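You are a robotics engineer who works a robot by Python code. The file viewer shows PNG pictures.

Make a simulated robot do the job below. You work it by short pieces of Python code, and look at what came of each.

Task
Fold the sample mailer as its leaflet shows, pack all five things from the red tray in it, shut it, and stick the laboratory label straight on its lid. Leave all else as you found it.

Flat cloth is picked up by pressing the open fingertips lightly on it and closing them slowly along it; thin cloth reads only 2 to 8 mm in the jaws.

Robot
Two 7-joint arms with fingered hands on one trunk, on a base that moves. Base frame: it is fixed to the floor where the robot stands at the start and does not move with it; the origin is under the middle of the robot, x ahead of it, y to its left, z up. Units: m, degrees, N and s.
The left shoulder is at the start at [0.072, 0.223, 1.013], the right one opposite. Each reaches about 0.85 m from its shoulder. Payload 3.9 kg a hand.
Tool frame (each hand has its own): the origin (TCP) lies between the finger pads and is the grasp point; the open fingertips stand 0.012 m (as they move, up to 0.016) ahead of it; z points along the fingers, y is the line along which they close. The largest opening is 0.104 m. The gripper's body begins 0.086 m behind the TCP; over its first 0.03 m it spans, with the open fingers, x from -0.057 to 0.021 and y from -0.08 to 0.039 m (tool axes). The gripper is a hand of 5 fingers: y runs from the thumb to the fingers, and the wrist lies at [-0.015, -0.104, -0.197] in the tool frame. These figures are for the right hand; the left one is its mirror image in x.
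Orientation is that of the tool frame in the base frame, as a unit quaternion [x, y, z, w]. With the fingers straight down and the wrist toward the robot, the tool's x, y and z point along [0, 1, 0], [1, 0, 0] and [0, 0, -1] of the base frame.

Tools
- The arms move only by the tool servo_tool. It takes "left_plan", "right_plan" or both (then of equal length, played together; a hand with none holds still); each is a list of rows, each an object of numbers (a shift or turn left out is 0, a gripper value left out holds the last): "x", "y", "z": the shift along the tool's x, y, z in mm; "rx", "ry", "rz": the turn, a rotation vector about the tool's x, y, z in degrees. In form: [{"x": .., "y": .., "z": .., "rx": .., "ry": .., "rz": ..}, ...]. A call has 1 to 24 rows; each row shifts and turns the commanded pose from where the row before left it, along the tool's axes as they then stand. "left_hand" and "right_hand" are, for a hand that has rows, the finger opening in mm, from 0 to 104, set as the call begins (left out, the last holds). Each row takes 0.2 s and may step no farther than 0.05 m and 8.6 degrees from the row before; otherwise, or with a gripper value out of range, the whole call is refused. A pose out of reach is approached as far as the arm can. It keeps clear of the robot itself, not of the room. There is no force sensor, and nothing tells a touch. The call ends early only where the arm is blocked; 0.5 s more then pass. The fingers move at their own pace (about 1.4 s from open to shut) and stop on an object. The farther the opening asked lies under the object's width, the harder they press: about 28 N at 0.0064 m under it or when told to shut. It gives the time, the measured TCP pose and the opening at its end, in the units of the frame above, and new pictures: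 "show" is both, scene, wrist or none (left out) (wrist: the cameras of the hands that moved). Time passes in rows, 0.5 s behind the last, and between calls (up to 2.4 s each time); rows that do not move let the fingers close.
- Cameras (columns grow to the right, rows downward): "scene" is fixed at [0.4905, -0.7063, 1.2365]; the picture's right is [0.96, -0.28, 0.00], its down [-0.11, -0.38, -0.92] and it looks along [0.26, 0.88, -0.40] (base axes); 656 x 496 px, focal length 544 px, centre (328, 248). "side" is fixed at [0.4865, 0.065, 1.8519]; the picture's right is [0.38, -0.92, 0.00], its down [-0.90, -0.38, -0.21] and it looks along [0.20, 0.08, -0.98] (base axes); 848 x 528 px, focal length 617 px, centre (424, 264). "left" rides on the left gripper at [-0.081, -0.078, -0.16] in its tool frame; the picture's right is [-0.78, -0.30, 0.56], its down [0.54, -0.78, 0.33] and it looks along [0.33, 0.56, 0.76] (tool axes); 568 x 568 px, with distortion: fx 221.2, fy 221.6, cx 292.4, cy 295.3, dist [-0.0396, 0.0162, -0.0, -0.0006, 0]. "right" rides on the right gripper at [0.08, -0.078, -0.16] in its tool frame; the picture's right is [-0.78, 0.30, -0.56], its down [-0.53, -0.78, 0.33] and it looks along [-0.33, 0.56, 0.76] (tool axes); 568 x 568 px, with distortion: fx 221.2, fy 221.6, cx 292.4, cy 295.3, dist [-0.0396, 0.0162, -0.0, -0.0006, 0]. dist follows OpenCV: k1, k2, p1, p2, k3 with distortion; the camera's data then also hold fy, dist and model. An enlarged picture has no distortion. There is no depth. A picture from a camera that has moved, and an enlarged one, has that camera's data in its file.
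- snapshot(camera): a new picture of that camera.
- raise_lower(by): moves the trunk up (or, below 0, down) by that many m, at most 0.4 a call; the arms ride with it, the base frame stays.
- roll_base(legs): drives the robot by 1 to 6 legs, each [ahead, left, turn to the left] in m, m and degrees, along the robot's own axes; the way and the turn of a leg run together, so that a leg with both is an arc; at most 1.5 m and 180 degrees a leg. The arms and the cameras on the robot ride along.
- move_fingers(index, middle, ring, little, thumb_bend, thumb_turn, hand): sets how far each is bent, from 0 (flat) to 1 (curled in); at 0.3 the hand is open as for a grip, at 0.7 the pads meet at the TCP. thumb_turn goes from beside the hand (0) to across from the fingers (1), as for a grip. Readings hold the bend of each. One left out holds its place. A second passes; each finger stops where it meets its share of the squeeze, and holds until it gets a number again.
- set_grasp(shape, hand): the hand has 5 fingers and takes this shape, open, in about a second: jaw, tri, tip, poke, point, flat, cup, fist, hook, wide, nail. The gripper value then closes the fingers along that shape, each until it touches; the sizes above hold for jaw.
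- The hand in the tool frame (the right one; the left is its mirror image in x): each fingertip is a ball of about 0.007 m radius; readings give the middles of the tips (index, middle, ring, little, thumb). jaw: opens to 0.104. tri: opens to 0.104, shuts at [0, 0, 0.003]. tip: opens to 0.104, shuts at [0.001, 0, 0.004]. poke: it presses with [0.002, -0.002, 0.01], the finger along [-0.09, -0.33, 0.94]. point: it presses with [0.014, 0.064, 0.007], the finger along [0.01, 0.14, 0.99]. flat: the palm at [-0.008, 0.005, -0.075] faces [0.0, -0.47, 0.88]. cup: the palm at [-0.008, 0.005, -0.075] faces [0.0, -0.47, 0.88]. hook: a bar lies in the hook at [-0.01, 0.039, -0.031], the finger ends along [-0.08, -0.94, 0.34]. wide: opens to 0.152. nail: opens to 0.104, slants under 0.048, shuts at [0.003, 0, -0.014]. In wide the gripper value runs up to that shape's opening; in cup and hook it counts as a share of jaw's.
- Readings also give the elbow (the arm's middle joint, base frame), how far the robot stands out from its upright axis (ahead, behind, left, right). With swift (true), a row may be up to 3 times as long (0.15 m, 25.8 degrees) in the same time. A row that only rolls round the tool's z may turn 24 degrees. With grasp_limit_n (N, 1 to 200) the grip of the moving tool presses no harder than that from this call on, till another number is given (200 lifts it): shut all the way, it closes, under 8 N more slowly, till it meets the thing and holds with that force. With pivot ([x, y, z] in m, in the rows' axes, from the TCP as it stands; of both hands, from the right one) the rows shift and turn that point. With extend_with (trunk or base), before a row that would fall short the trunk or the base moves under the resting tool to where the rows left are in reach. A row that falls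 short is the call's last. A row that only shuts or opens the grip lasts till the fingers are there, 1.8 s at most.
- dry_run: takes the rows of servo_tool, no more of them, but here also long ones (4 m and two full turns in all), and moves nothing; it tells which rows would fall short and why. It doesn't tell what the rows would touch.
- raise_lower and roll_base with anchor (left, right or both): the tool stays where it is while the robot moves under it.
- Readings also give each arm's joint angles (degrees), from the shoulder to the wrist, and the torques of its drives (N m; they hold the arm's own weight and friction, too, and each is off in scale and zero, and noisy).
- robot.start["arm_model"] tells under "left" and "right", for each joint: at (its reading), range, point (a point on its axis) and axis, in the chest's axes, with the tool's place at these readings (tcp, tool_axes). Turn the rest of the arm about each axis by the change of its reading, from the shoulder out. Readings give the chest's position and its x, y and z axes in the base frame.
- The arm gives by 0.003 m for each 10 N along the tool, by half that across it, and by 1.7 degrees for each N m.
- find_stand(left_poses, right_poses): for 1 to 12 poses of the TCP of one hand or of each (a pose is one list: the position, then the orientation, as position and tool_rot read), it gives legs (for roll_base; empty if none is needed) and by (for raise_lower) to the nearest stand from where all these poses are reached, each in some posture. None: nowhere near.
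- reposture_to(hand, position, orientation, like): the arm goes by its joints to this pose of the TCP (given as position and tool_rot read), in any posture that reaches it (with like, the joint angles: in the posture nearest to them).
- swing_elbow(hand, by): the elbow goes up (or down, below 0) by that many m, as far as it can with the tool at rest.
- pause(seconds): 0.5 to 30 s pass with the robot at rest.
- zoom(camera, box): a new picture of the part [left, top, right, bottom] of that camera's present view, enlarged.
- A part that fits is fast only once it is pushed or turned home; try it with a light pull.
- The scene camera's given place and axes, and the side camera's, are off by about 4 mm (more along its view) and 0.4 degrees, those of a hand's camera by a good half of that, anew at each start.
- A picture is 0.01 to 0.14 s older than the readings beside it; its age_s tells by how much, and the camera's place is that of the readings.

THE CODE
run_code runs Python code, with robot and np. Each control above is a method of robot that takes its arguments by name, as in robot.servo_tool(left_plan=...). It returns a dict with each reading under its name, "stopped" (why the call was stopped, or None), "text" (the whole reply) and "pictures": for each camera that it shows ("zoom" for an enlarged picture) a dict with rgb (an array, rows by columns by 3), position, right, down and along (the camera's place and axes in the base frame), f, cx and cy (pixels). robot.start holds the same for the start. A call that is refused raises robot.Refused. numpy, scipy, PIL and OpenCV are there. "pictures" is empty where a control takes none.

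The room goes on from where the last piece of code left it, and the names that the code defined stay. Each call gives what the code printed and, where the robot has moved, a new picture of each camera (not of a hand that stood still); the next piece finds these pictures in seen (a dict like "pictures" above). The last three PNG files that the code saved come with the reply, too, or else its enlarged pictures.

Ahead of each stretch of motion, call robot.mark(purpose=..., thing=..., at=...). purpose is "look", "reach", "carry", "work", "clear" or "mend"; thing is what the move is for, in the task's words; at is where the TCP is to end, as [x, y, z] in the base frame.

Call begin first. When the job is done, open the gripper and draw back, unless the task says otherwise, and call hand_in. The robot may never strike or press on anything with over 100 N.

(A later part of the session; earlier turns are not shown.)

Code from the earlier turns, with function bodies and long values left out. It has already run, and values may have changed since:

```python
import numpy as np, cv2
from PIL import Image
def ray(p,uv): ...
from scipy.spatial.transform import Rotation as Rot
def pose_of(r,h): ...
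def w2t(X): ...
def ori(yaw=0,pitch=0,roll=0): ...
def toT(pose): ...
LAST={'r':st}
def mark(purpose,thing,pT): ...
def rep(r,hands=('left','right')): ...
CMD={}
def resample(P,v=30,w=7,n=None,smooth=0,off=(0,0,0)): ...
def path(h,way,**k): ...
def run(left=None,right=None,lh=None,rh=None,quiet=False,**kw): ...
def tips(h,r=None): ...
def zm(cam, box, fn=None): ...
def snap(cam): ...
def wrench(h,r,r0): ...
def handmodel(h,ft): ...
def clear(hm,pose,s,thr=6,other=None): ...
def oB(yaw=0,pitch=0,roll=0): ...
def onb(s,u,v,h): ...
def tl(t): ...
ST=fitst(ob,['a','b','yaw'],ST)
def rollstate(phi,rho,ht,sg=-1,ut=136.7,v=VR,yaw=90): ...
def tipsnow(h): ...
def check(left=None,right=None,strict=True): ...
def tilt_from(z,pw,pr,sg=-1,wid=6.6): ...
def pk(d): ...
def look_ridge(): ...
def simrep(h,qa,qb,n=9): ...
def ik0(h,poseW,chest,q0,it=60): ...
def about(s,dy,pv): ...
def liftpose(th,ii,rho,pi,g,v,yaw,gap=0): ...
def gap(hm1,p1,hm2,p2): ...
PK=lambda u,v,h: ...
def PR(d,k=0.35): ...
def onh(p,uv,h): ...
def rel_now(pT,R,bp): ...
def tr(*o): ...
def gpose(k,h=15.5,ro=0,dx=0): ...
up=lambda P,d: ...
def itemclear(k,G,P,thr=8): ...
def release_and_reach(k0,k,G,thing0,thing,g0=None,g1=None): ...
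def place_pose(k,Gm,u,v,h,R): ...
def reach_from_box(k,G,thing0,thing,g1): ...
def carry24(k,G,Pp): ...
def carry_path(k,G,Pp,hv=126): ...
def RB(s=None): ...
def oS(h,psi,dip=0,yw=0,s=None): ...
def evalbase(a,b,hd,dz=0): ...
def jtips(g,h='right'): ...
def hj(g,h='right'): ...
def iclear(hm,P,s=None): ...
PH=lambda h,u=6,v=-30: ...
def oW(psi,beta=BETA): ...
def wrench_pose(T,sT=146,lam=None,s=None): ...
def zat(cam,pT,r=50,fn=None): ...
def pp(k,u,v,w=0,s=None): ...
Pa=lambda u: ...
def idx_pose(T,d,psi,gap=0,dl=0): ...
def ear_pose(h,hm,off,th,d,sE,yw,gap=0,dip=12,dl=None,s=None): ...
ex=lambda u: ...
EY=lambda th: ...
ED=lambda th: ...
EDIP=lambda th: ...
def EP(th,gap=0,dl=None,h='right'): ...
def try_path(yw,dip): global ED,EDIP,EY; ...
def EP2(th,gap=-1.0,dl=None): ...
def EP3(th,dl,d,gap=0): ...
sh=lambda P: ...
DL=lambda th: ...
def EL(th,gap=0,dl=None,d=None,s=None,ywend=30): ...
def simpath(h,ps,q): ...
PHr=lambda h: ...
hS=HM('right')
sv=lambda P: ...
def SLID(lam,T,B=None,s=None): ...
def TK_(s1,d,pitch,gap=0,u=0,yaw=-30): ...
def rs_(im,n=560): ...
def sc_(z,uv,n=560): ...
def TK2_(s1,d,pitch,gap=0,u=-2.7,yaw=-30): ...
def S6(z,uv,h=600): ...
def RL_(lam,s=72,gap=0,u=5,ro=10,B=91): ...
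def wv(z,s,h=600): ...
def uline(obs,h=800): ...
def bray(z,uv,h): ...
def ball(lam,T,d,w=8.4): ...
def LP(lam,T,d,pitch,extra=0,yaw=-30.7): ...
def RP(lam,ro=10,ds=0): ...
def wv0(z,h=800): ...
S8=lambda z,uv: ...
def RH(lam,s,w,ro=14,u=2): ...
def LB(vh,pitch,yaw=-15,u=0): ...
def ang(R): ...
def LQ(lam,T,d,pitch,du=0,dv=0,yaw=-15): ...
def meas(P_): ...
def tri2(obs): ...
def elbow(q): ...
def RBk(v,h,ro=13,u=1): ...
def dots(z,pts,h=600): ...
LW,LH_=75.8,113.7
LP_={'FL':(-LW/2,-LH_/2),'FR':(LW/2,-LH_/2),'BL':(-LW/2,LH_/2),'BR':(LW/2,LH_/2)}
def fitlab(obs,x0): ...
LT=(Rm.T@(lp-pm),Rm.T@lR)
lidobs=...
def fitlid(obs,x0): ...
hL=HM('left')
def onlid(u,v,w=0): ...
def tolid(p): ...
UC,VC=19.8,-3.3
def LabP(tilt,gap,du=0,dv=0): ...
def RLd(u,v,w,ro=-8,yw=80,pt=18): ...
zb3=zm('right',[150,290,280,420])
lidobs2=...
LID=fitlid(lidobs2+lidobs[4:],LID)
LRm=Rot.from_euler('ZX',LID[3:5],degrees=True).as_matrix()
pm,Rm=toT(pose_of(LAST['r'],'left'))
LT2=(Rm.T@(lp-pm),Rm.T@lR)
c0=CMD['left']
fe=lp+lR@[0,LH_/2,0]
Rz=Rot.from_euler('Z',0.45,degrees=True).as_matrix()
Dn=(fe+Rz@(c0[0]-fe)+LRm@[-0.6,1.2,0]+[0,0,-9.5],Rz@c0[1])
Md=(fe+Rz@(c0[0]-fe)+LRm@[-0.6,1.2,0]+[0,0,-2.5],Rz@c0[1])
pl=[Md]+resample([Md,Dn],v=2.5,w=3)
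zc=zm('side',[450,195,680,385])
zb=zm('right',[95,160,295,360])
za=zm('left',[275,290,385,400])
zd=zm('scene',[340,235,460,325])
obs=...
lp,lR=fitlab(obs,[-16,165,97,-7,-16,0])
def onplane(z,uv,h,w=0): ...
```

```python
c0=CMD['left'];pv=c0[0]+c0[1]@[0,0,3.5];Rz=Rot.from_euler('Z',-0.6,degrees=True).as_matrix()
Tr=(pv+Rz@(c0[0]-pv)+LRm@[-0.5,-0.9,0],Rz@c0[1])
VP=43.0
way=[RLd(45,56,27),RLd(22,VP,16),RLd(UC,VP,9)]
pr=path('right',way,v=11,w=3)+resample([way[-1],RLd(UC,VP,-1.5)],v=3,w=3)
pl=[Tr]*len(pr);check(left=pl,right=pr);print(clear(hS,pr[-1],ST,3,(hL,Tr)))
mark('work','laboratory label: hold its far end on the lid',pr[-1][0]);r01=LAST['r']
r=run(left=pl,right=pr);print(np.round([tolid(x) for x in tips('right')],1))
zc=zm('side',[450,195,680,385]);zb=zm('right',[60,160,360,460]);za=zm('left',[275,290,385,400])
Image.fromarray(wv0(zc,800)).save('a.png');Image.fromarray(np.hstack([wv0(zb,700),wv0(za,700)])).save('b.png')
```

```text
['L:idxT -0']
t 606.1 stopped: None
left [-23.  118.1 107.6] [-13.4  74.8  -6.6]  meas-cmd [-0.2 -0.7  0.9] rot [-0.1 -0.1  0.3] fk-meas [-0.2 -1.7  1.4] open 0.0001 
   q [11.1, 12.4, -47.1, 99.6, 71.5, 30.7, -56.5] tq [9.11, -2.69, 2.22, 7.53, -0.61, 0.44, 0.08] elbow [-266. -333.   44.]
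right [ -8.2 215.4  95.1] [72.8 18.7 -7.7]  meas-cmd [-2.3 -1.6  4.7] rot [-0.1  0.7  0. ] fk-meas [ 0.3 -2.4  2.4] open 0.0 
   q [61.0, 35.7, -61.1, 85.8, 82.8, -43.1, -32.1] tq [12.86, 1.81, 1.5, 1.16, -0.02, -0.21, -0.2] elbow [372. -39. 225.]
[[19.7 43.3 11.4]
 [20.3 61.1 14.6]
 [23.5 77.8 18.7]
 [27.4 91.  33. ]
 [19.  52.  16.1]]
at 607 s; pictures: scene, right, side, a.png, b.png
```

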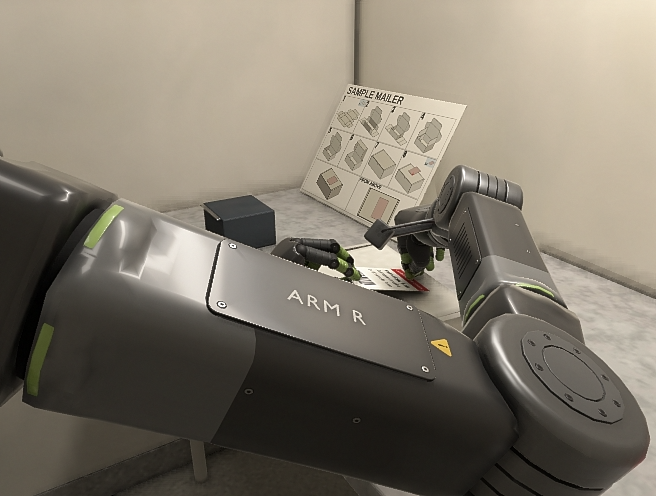

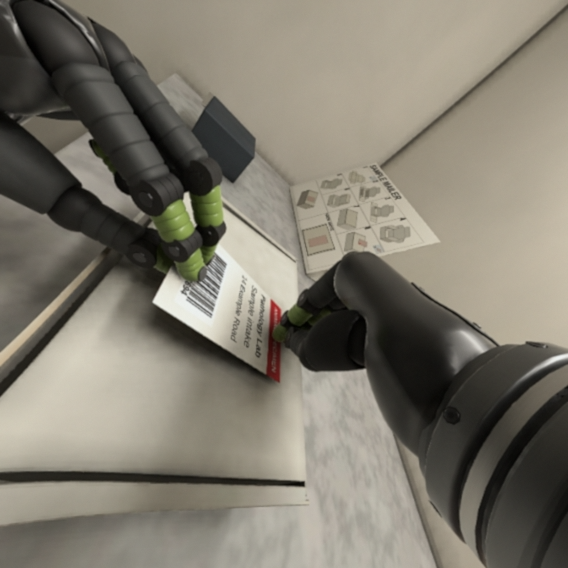

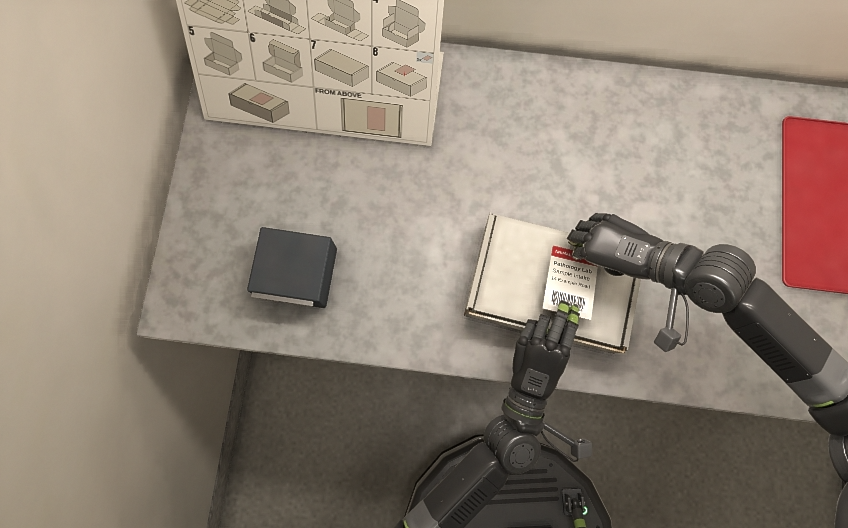

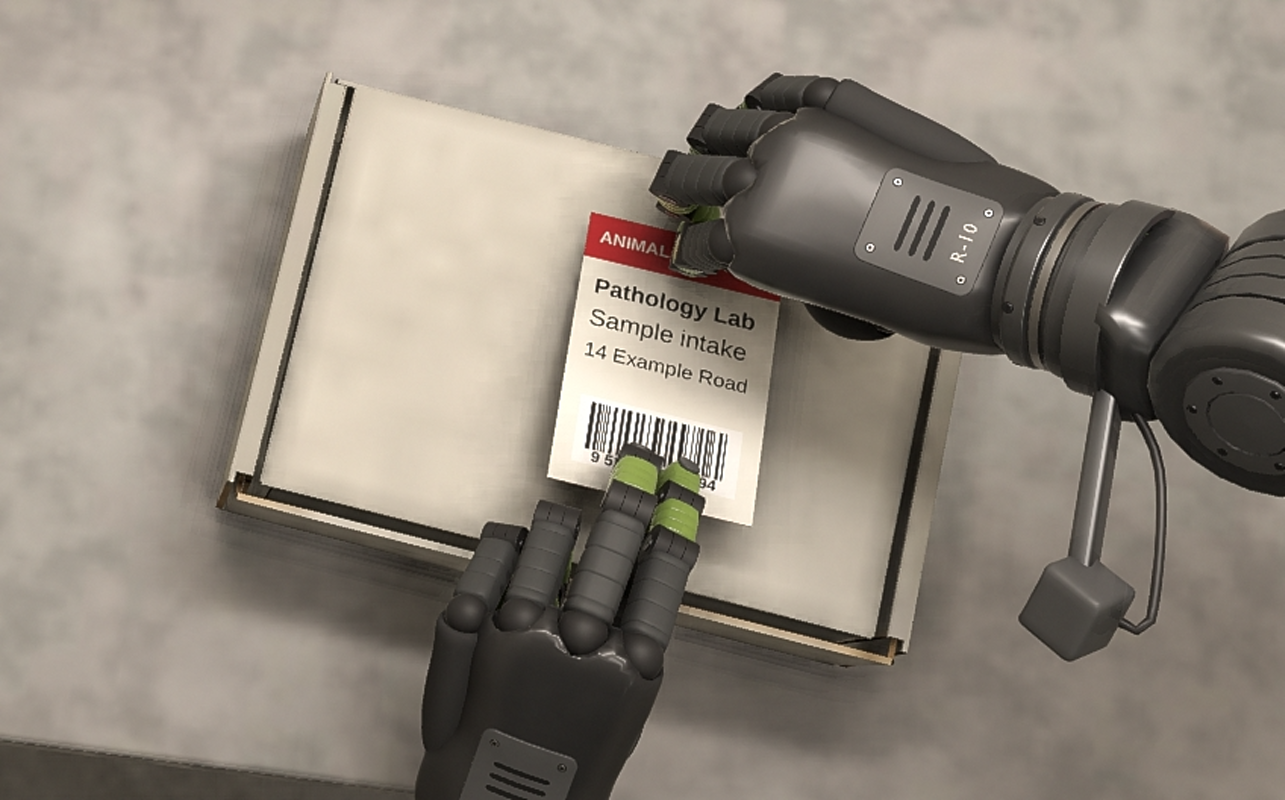

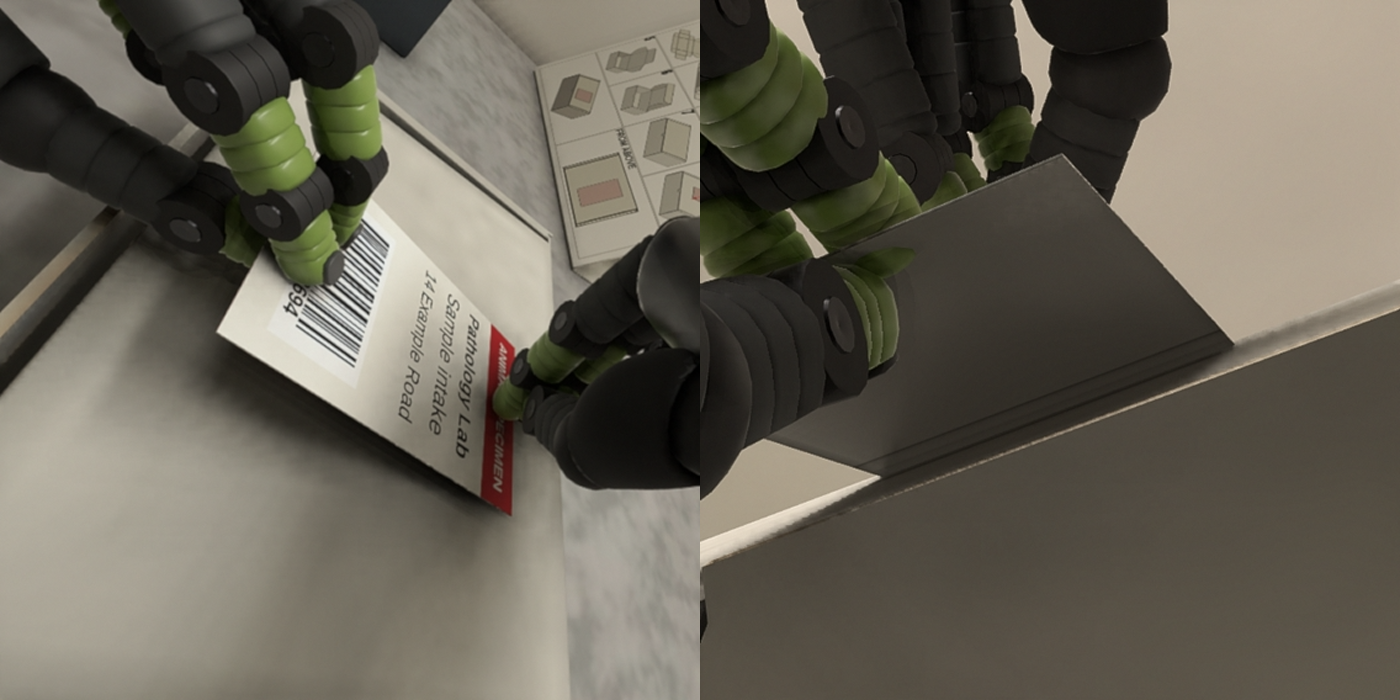

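```python
c0=CMD['left'];BX=Rot.from_euler('Z',LID[3],degrees=True).as_matrix()
o1=(c0[0]+BX@[0,-24,-1.5],c0[1]);o2=(c0[0]+BX@[-6,-50,5],c0[1]);o3=(c0[0]+BX@[-55,-85,22],ori(-12,70,-4))
pl=[c0]*3+resample([c0,o1],v=5,w=3)+resample([o1,o2,o3],v=15,w=3)
hO=handmodel('left',np.array([[-8,12,3.8],[9.3,12,3.5],[25,-6.5,-56],[36.5,-8,-62],[.5,-12.5,3.8]]))
for P_ in pl[2::2]: print(np.round(tolid(P_[0])),clear(hO,(P_[0]+[0,-1,0.5],P_[1]),ST,10))
check(left=pl)
mark('clear','laboratory label: let go and draw the thumb out',o3[0])
r=run(left=pl,lh=10);rep(r,['right']);print(np.round([tolid(x) for x in tips('right')[:2]],1))
zc=zm('side',[450,195,680,385]);zb=zm('right',[60,160,360,460]);za=zm('left',[255,250,425,420])
Image.fromarray(wv0(zc,1000)).save('a.png');Image.fromarray(np.hstack([wv0(zb,700),wv0(za,700)])).save('b.png')
```

```text
[ 19. -47.  30.] ['F:thP 4', 'L:thP 5', 'T:thP 6']
[ 19. -57.  29.] ['F:thP 3', 'L:thP 6', 'T:thP 6']
[ 19. -66.  29.] ['F:thP 1', 'L:thT 7', 'T:thT 7']
[ 17. -83.  32.] ['F:thT 7']
[   5. -103.   39.] []
[ -16. -117.   47.] []
[ -36. -132.   54.] []
t 612.6 stopped: None
left [-87.4  39.2 128.7] [-11.9  70.2  -4.2]  meas-cmd [ 0.5 -2.2 -0. ] rot [ 0.1 -0.2  0.1] fk-meas [ 1.8 -1.5  1.9] open 0.0105 
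   q [-4.9, 21.9, -36.9, 122.2, 87.8, 22.3, -76.3] tq [5.03, 0.19, 2.09, 6.79, -0.42, 0.11, 0.07] elbow [-307. -426.   51.]
t 612.6 stopped: None
right [ -8.1 213.1  90.3] [72.8 18.2 -7.7]  meas-cmd [-2.1 -3.9 -0.1] rot [-0.2  0.3 -0. ] fk-meas [ 0.3 -2.   2.6] open 0.0 
   q [60.9, 35.7, -61.3, 85.9, 82.6, -43.1, -32.0] tq [16.59, 2.6, 3.91, 1.59, 0.03, 0.55, -0.17] elbow [370. -39. 223.]
[[21.7 41.6  6.5]
 [18.8 61.1  9.3]]
at 613 s; pictures: scene, left, side, a.png, b.png
```

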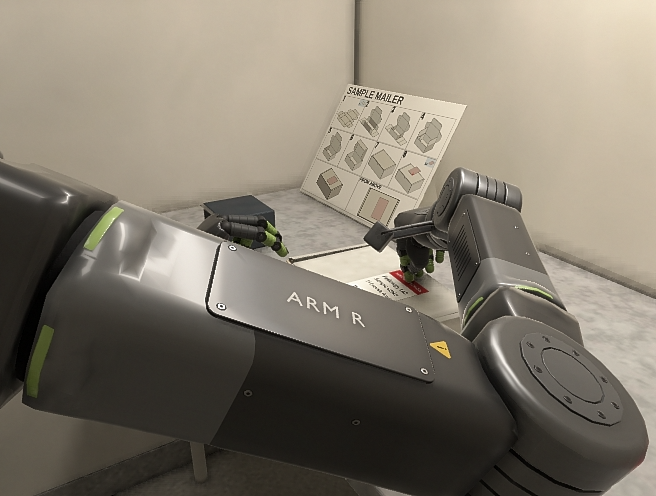

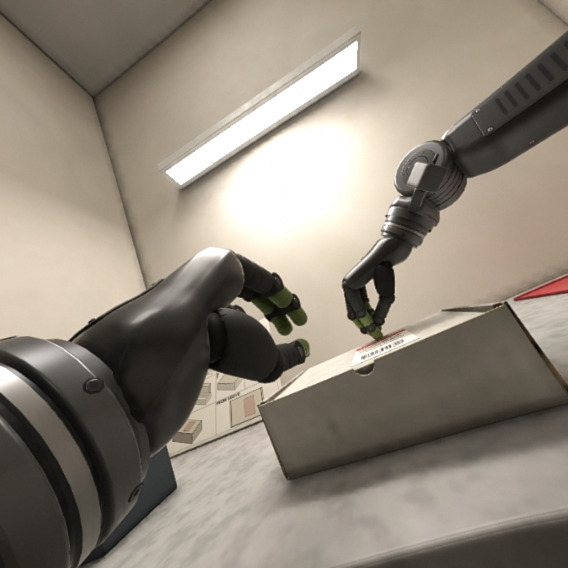

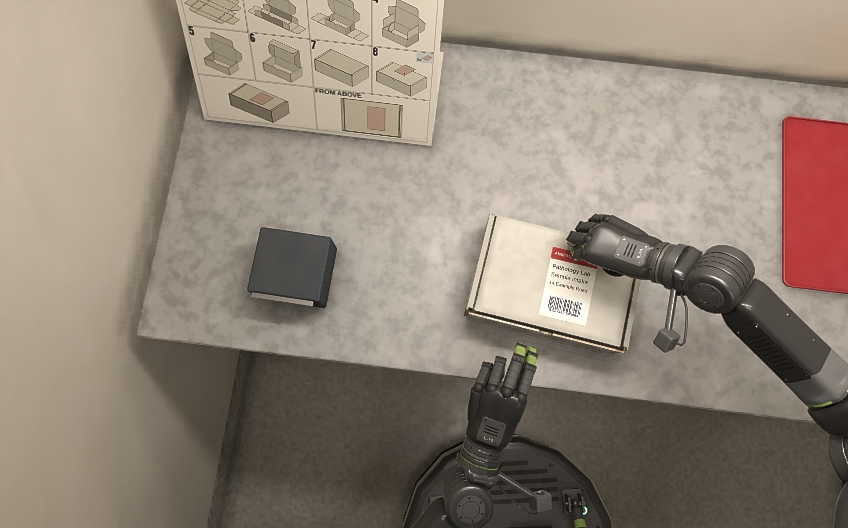

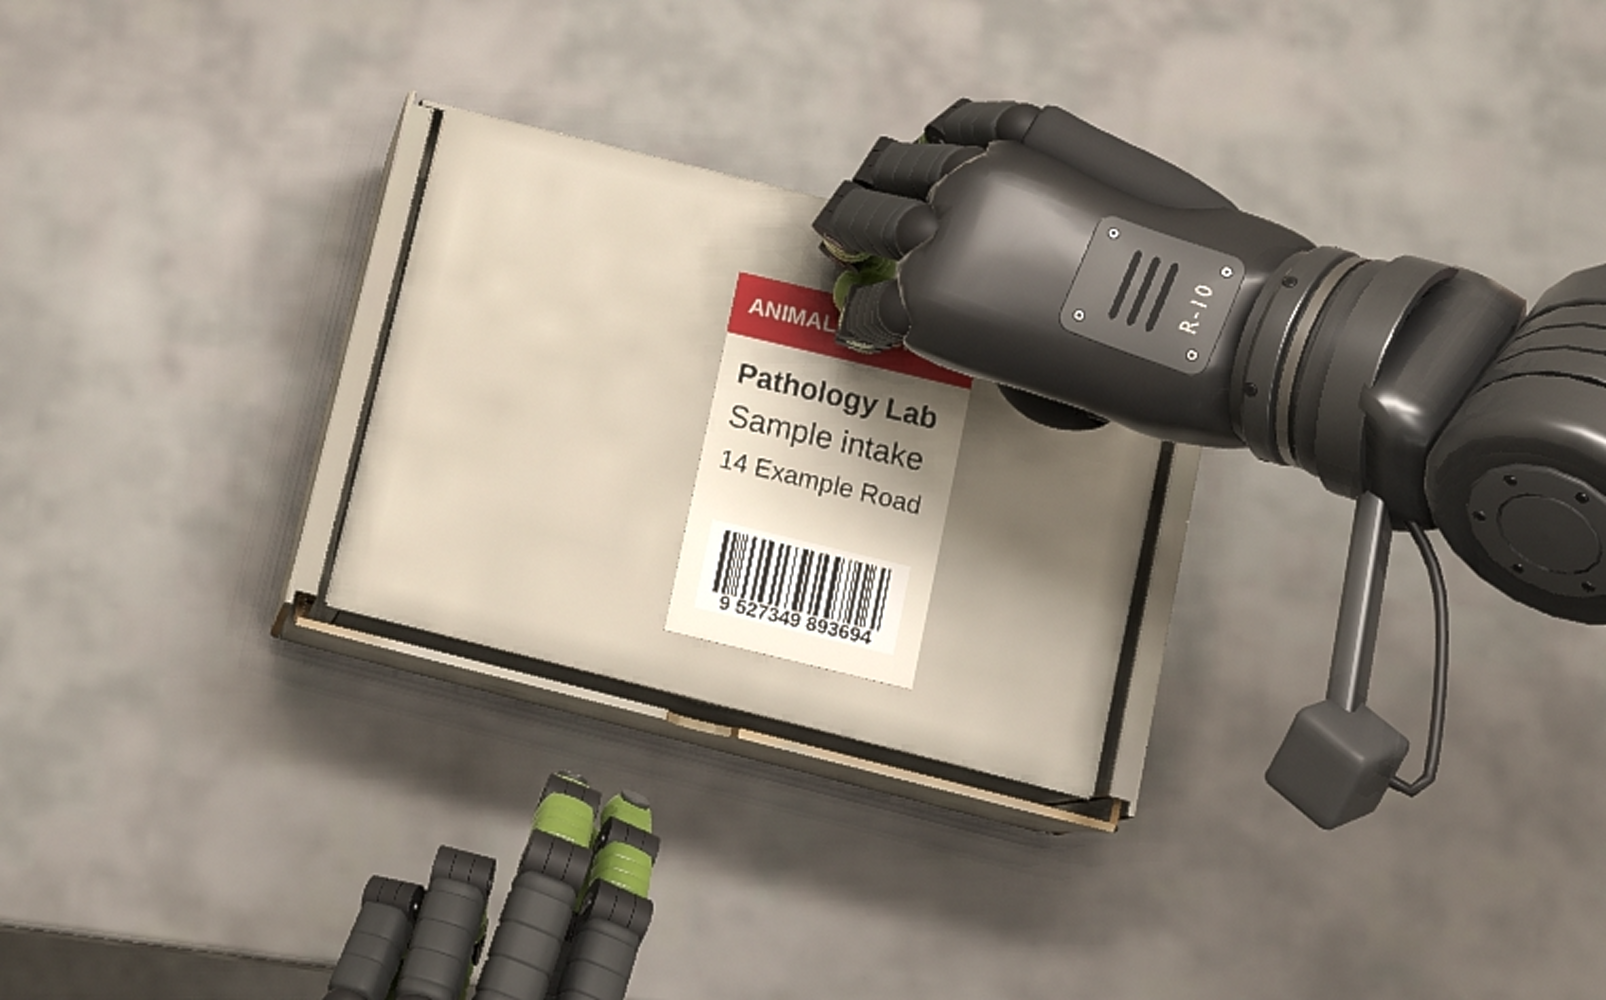

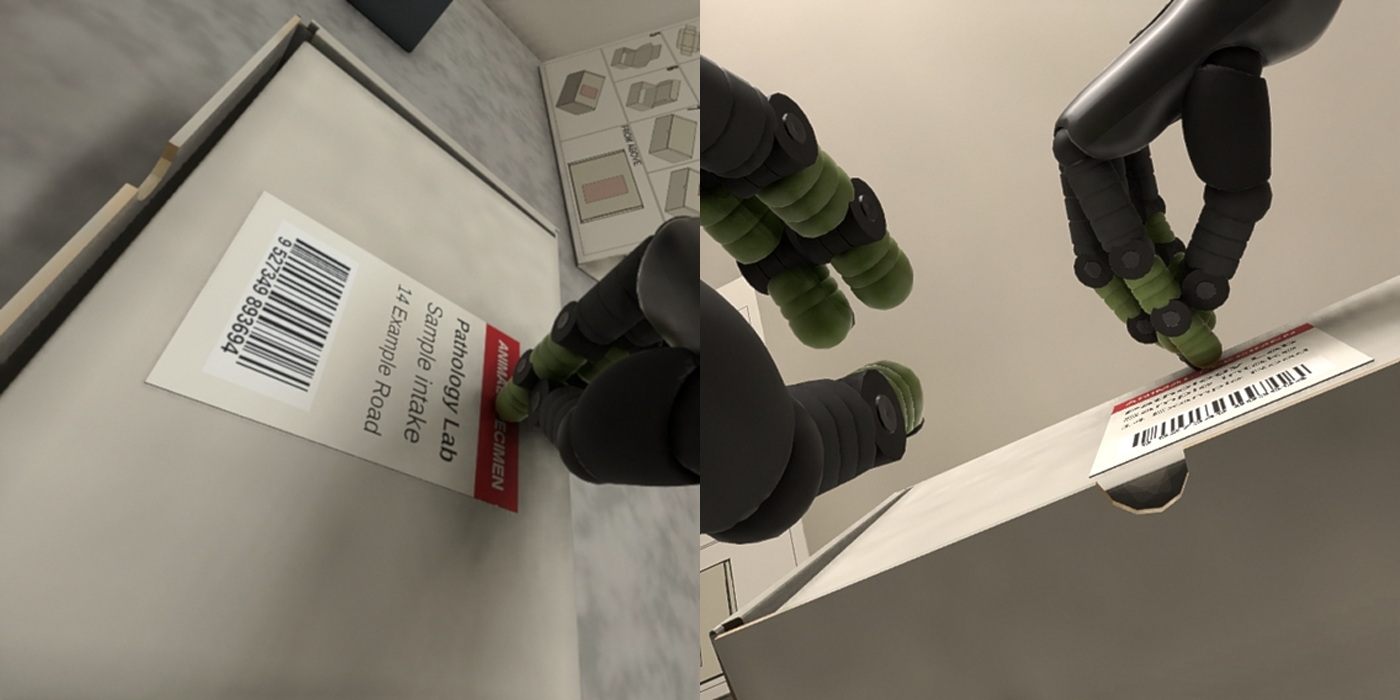

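```python
cs={k:onplane(zc,p,1000,0.3) for k,p in dict(BL=(739,272),FL=(665,630),FR=(912,689)).items()}
print({k:np.round(v,1).tolist() for k,v in cs.items()})
print('angle long edge',np.degrees(np.arctan2(-(cs['BL']-cs['FL'])[0],(cs['BL']-cs['FL'])[1])),'short',np.degrees(np.arctan2((cs['FR']-cs['FL'])[1],(cs['FR']-cs['FL'])[0])),'centre',np.round((cs['BL']+cs['FR'])/2,1))
print([np.round(onplane(zb,p,700,0.3),1).tolist() for p in[(265,191),(145,382),(517,513),(305,40)]])
```

```text
{'BL': [-18.4, 52.0, 0.3], 'FL': [-17.0, -61.7, 0.3], 'FR': [58.7, -60.8, 0.3]}
angle long edge 0.7257826893152036 short 0.6427729390885426 centre [20.1 -4.4  0.3]
[[-16.1, -61.8, 0.3], [59.7, -61.4, 0.3], [58.8, 51.5, 0.3], [-115.4, -79.9, 0.3]]
at 613 s; pictures: none, as the robot has not moved
```

```python
way=[RLd(UC,41,7),RLd(UC,15,13,-3),RLd(UC,-10,7,1)]
pr=path('right',way[:1],v=5,w=3)+resample(way,v=13,w=4)+resample([way[-1],RLd(UC,-10,-6,1)],v=4.5,w=3)+[RLd(UC,-10,-6,1)]*4
check(right=pr)
mark('work','laboratory label: press it on',pr[-1][0]);r01=LAST['r']
r=run(right=pr);print(np.round([tolid(x) for x in tips('right')],1),wrench('right',r,r01))
pr=[RLd(UC,-10,-3,1),RLd(UC,-12,-2.5,1),RLd(UC,-16,-2.5,1),RLd(UC,-18,-2.5,1)]
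r=run(right=pr);print(np.round([tolid(x) for x in tips('right')[:2]],1))
zc=zm('side',[450,195,680,385]);zb=zm('right',[130,200,400,470])
Image.fromarray(wv0(zc,1000)).save('a.png');Image.fromarray(wv0(zb,700)).save('b.png')
```

```text
t 616.1 stopped: None
right [-14.  162.3  89.2] [72.8 18.6  0.7]  meas-cmd [-1.6 -2.6  5.9] rot [ 0.4  0.5 -0.1] fk-meas [ 1.  -1.2  1. ] open 0.0 
   q [58.4, 38.6, -61.7, 93.2, 84.2, -43.6, -23.7] tq [12.11, 2.67, 0.87, 1.59, 0.15, -0.59, -0.02] elbow [388. -50. 219.]
[[ 23.  -10.2   9. ]
 [ 21.9   7.3   9.3]
 [ 24.4  24.5  10.2]
 [ 28.6  39.6  22.4]
 [ 14.   -0.9  17.8]] [ 0.6 -3.8 -5.9]
t 617.1 stopped: None
right [-15.  154.7  90. ] [72.8 18.5  0.7]  meas-cmd [-1.6 -2.2  3.5] rot [ 0.4  0.4 -0.1] fk-meas [ 0.8 -1.2 -0. ] open 0.0 
   q [58.1, 39.1, -61.9, 95.0, 82.9, -43.6, -21.8] tq [13.69, 1.54, 2.42, 2.52, 0.35, 0.03, 0.02] elbow [389. -50. 217.]
[[ 23.  -17.9  10. ]
 [ 21.8  -1.4   8.9]]
at 617 s; pictures: scene, right, side, a.png, b.png
```

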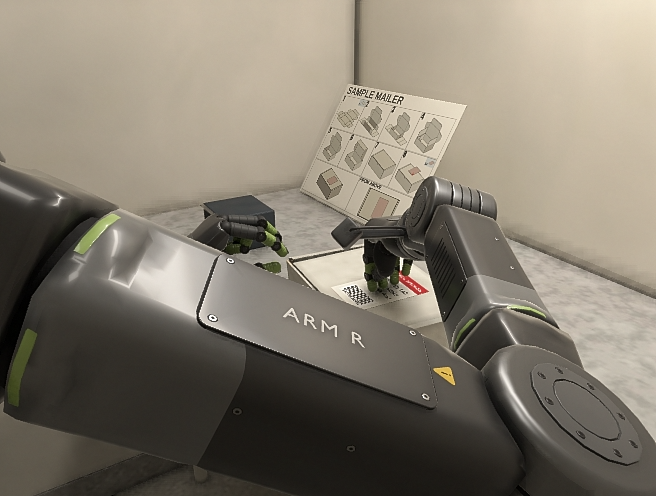

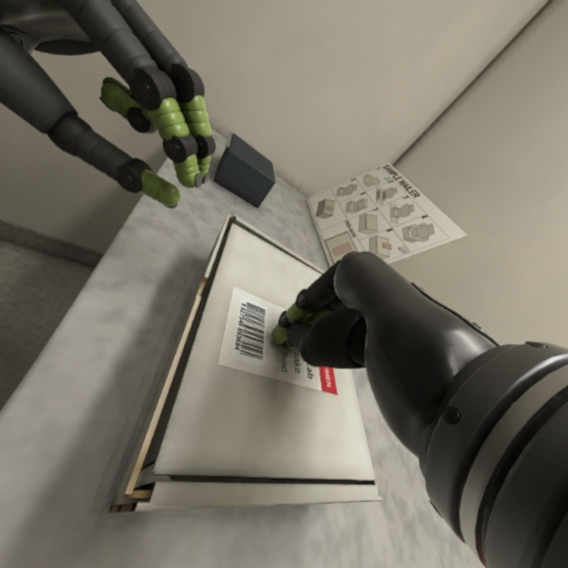

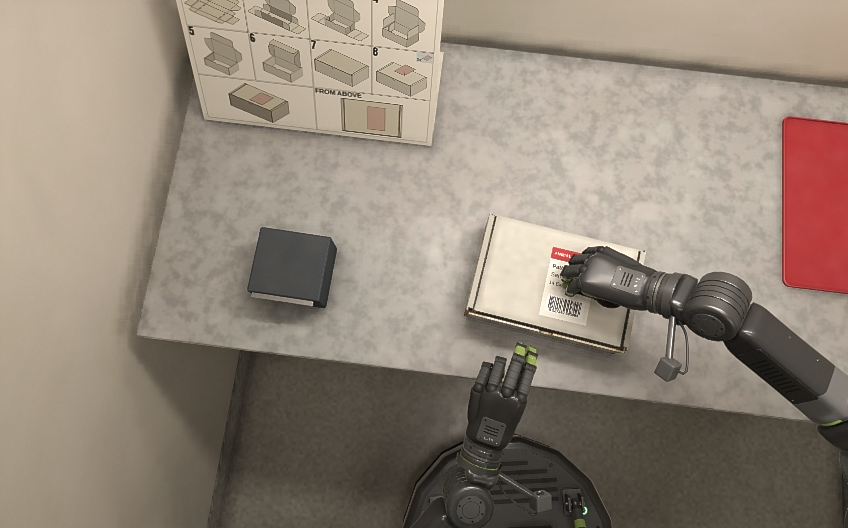

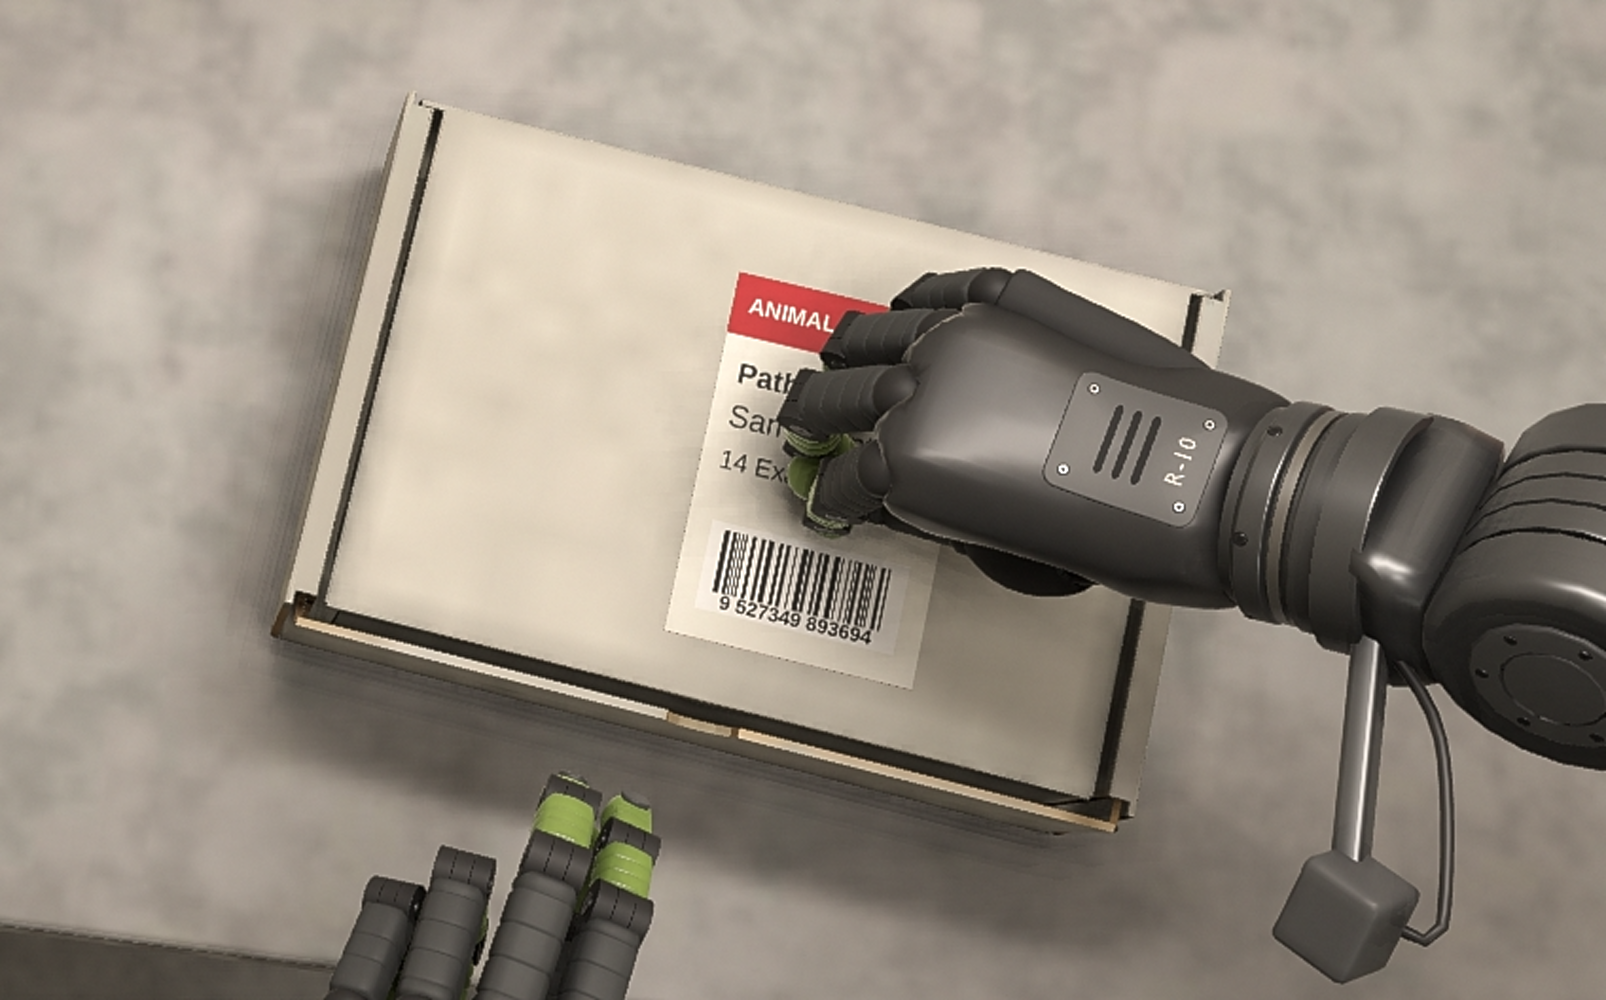

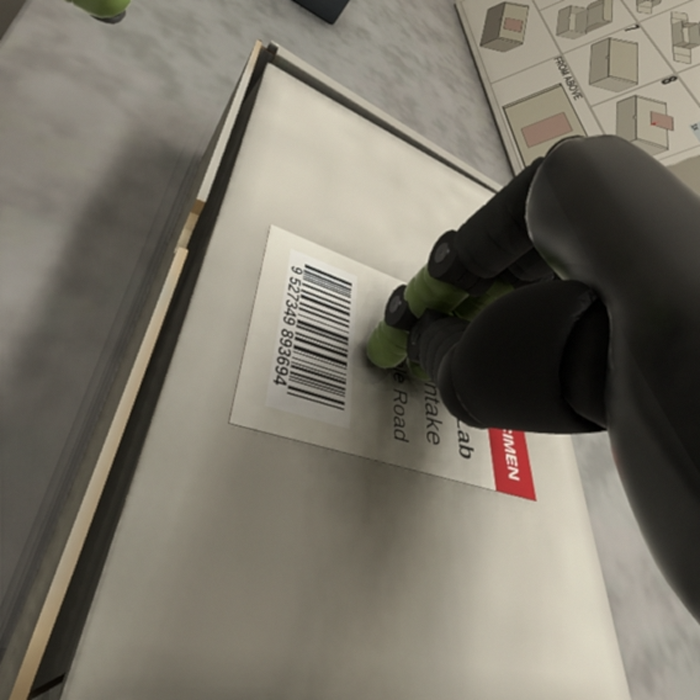

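```python
w_=-1.5
loop=[(-4,-24),(-8,-48),(14,-52),(40,-48),(43,-10),(40,24),(16,27),(-6,22),(-8,2)]
way=[RLd(u,v,w_,1) for u,v in loop]
pr=path('right',way,v=14,w=3)+resample([way[-1],RLd(-8,2,9,1),RLd(0,2,28,1)],v=8,w=3)
print(len(pr));check(right=pr)
mark('work','laboratory label: smooth it down',way[-1][0])
r=run(right=pr)
zc=zm('side',[450,195,680,385]);Image.fromarray(wv0(zc,1000)).save('a.png')
```

```text
21
t 621.8 stopped: None
right [-32.7 176.4 116.5] [72.8 17.9  1.1]  meas-cmd [-2.  -1.9 -1.1] rot [-0.1 -0.  -0. ] fk-meas [ 0.1 -3.4  1.4] open 0.0 
   q [62.9, 35.2, -61.6, 90.4, 84.4, -47.1, -21.1] tq [18.83, 1.25, 5.05, 2.9, 0.34, 0.92, -0.05] elbow [368. -34. 229.]
at 622 s; pictures: scene, right, side, a.png
```

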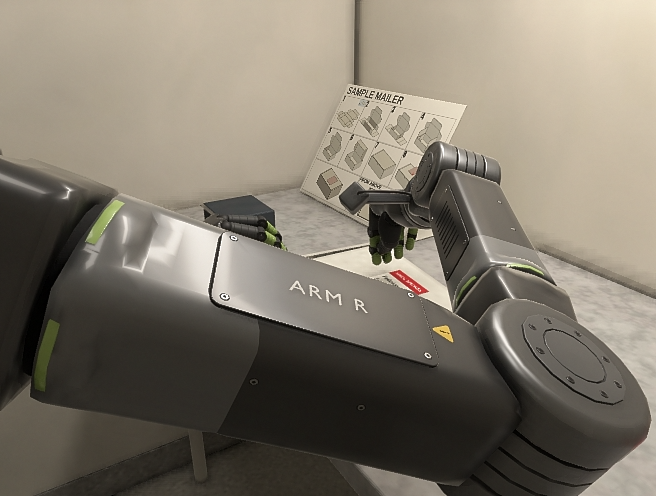

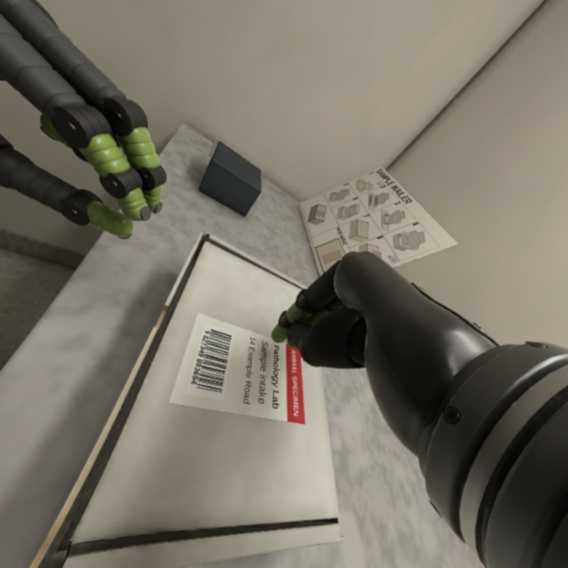

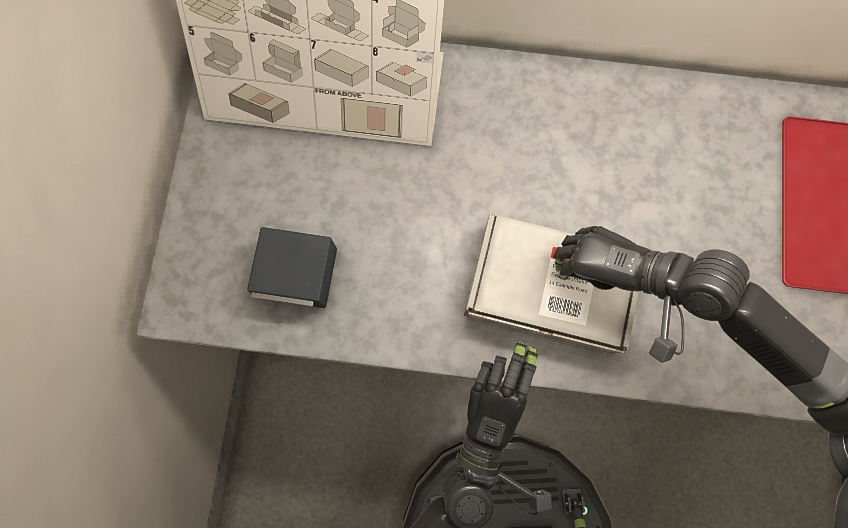

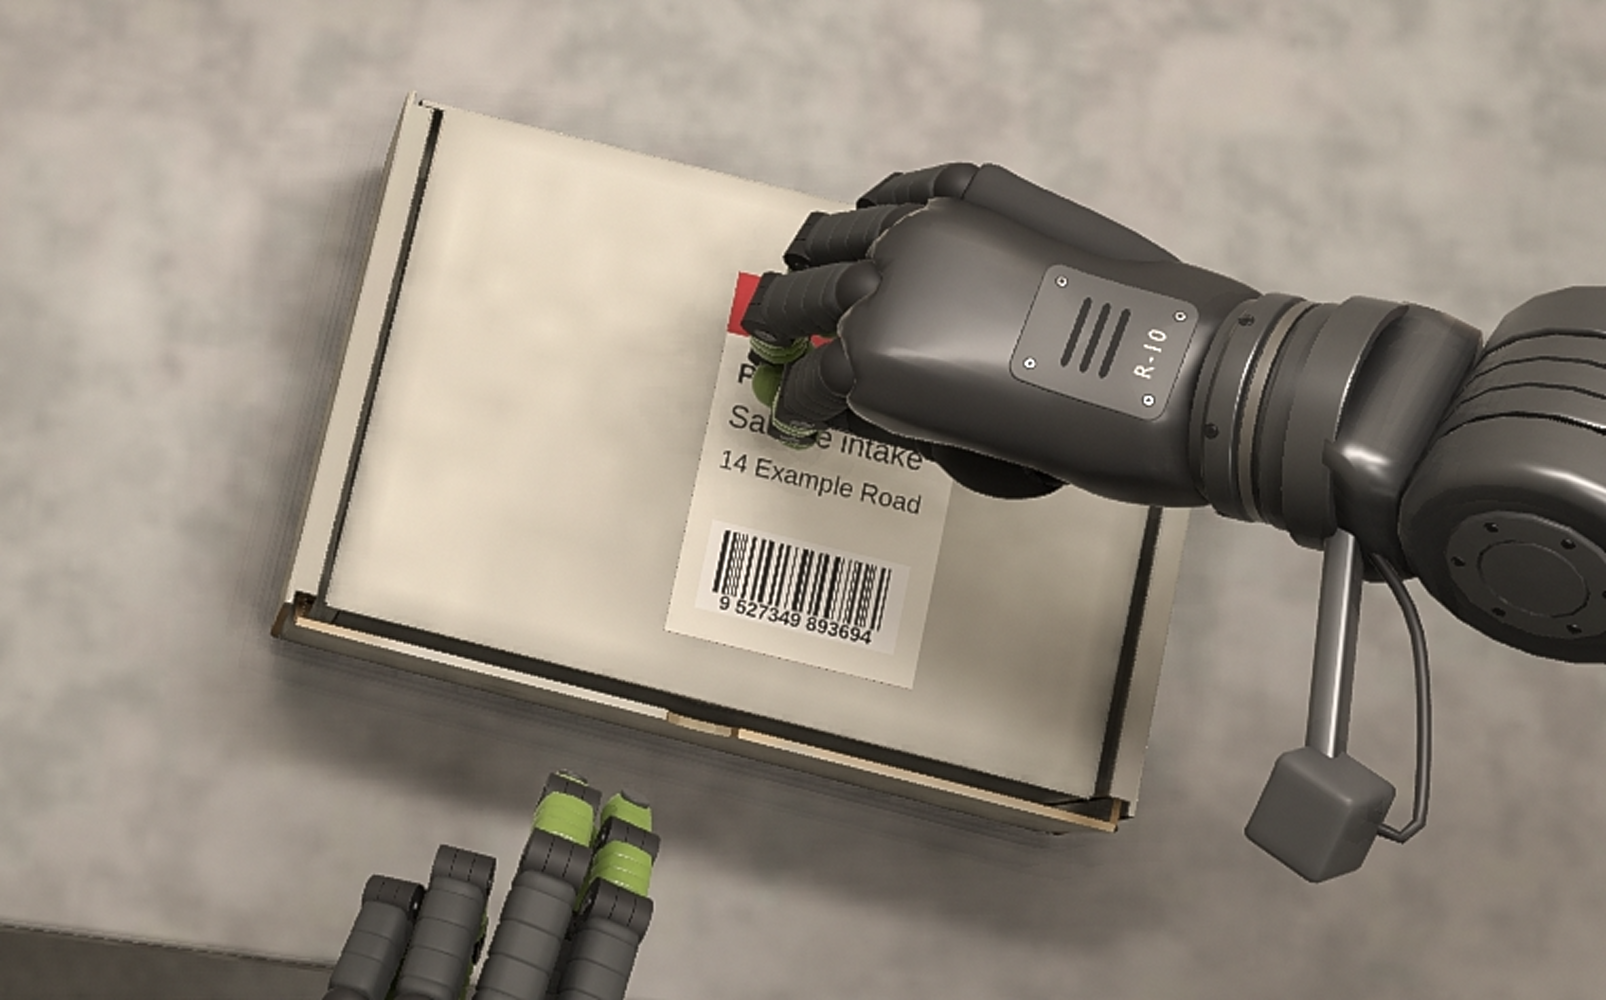

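```python
Rend=(onb(ST,215,-30,215),oB(78,18,0));Rm_=(onb(ST,70,0,175),oB(80,18,0))
pr=path('right',[Rm_,Rend],v=28,w=4)
Lend=(np.array([-255,5,190.]),ori(-8,64,0));pl=path('left',[(np.array([-140,20,158.]),ori(-11,68,-3)),Lend],v=22,w=4)
check(left=pl,right=pr)
mark('clear','mailer: open the hands and draw back',Rend[0])
r=run(left=pl,right=pr,lh=90,rh=90)
p0=robot.start['pictures']['side']['rgb'];p1=snap('side')['rgb']
Image.fromarray(np.vstack([p0,p1])).save('a.png')
zc=zm('side',[450,195,680,385]);Image.fromarray(wv0(zc,800)).save('b.png')
```

```text
t 624.9 stopped: None
left [-255.3    1.3  189.5] [-8.  64.2 -0.1]  meas-cmd [-0.3 -3.7 -0.5] rot [ 0.2 -0.1 -0. ] fk-meas [ 1.4 -1.6  1.6] open 0.0897 
   q [-18.7, 52.2, -9.0, 137.9, 118.4, 23.3, -79.4] tq [4.02, 6.47, 4.71, 5.16, -0.43, 0.13, 0.05] elbow [-444. -482.  164.]
right [173.3 108.1 212.8] [70.9 18.1 -0. ]  meas-cmd [-0.1 -2.3 -2.2] rot [0.  0.1 0. ] fk-meas [ 2.2 -3.1  2.8] open 0.0918 
   q [56.8, 72.4, -46.1, 111.8, 110.6, -53.4, -32.5] tq [11.81, 6.5, 5.21, 0.78, 0.52, 0.97, -0.07] elbow [ 524. -155.  307.]
at 625 s; pictures: scene, right, left, side, a.png, b.png
```

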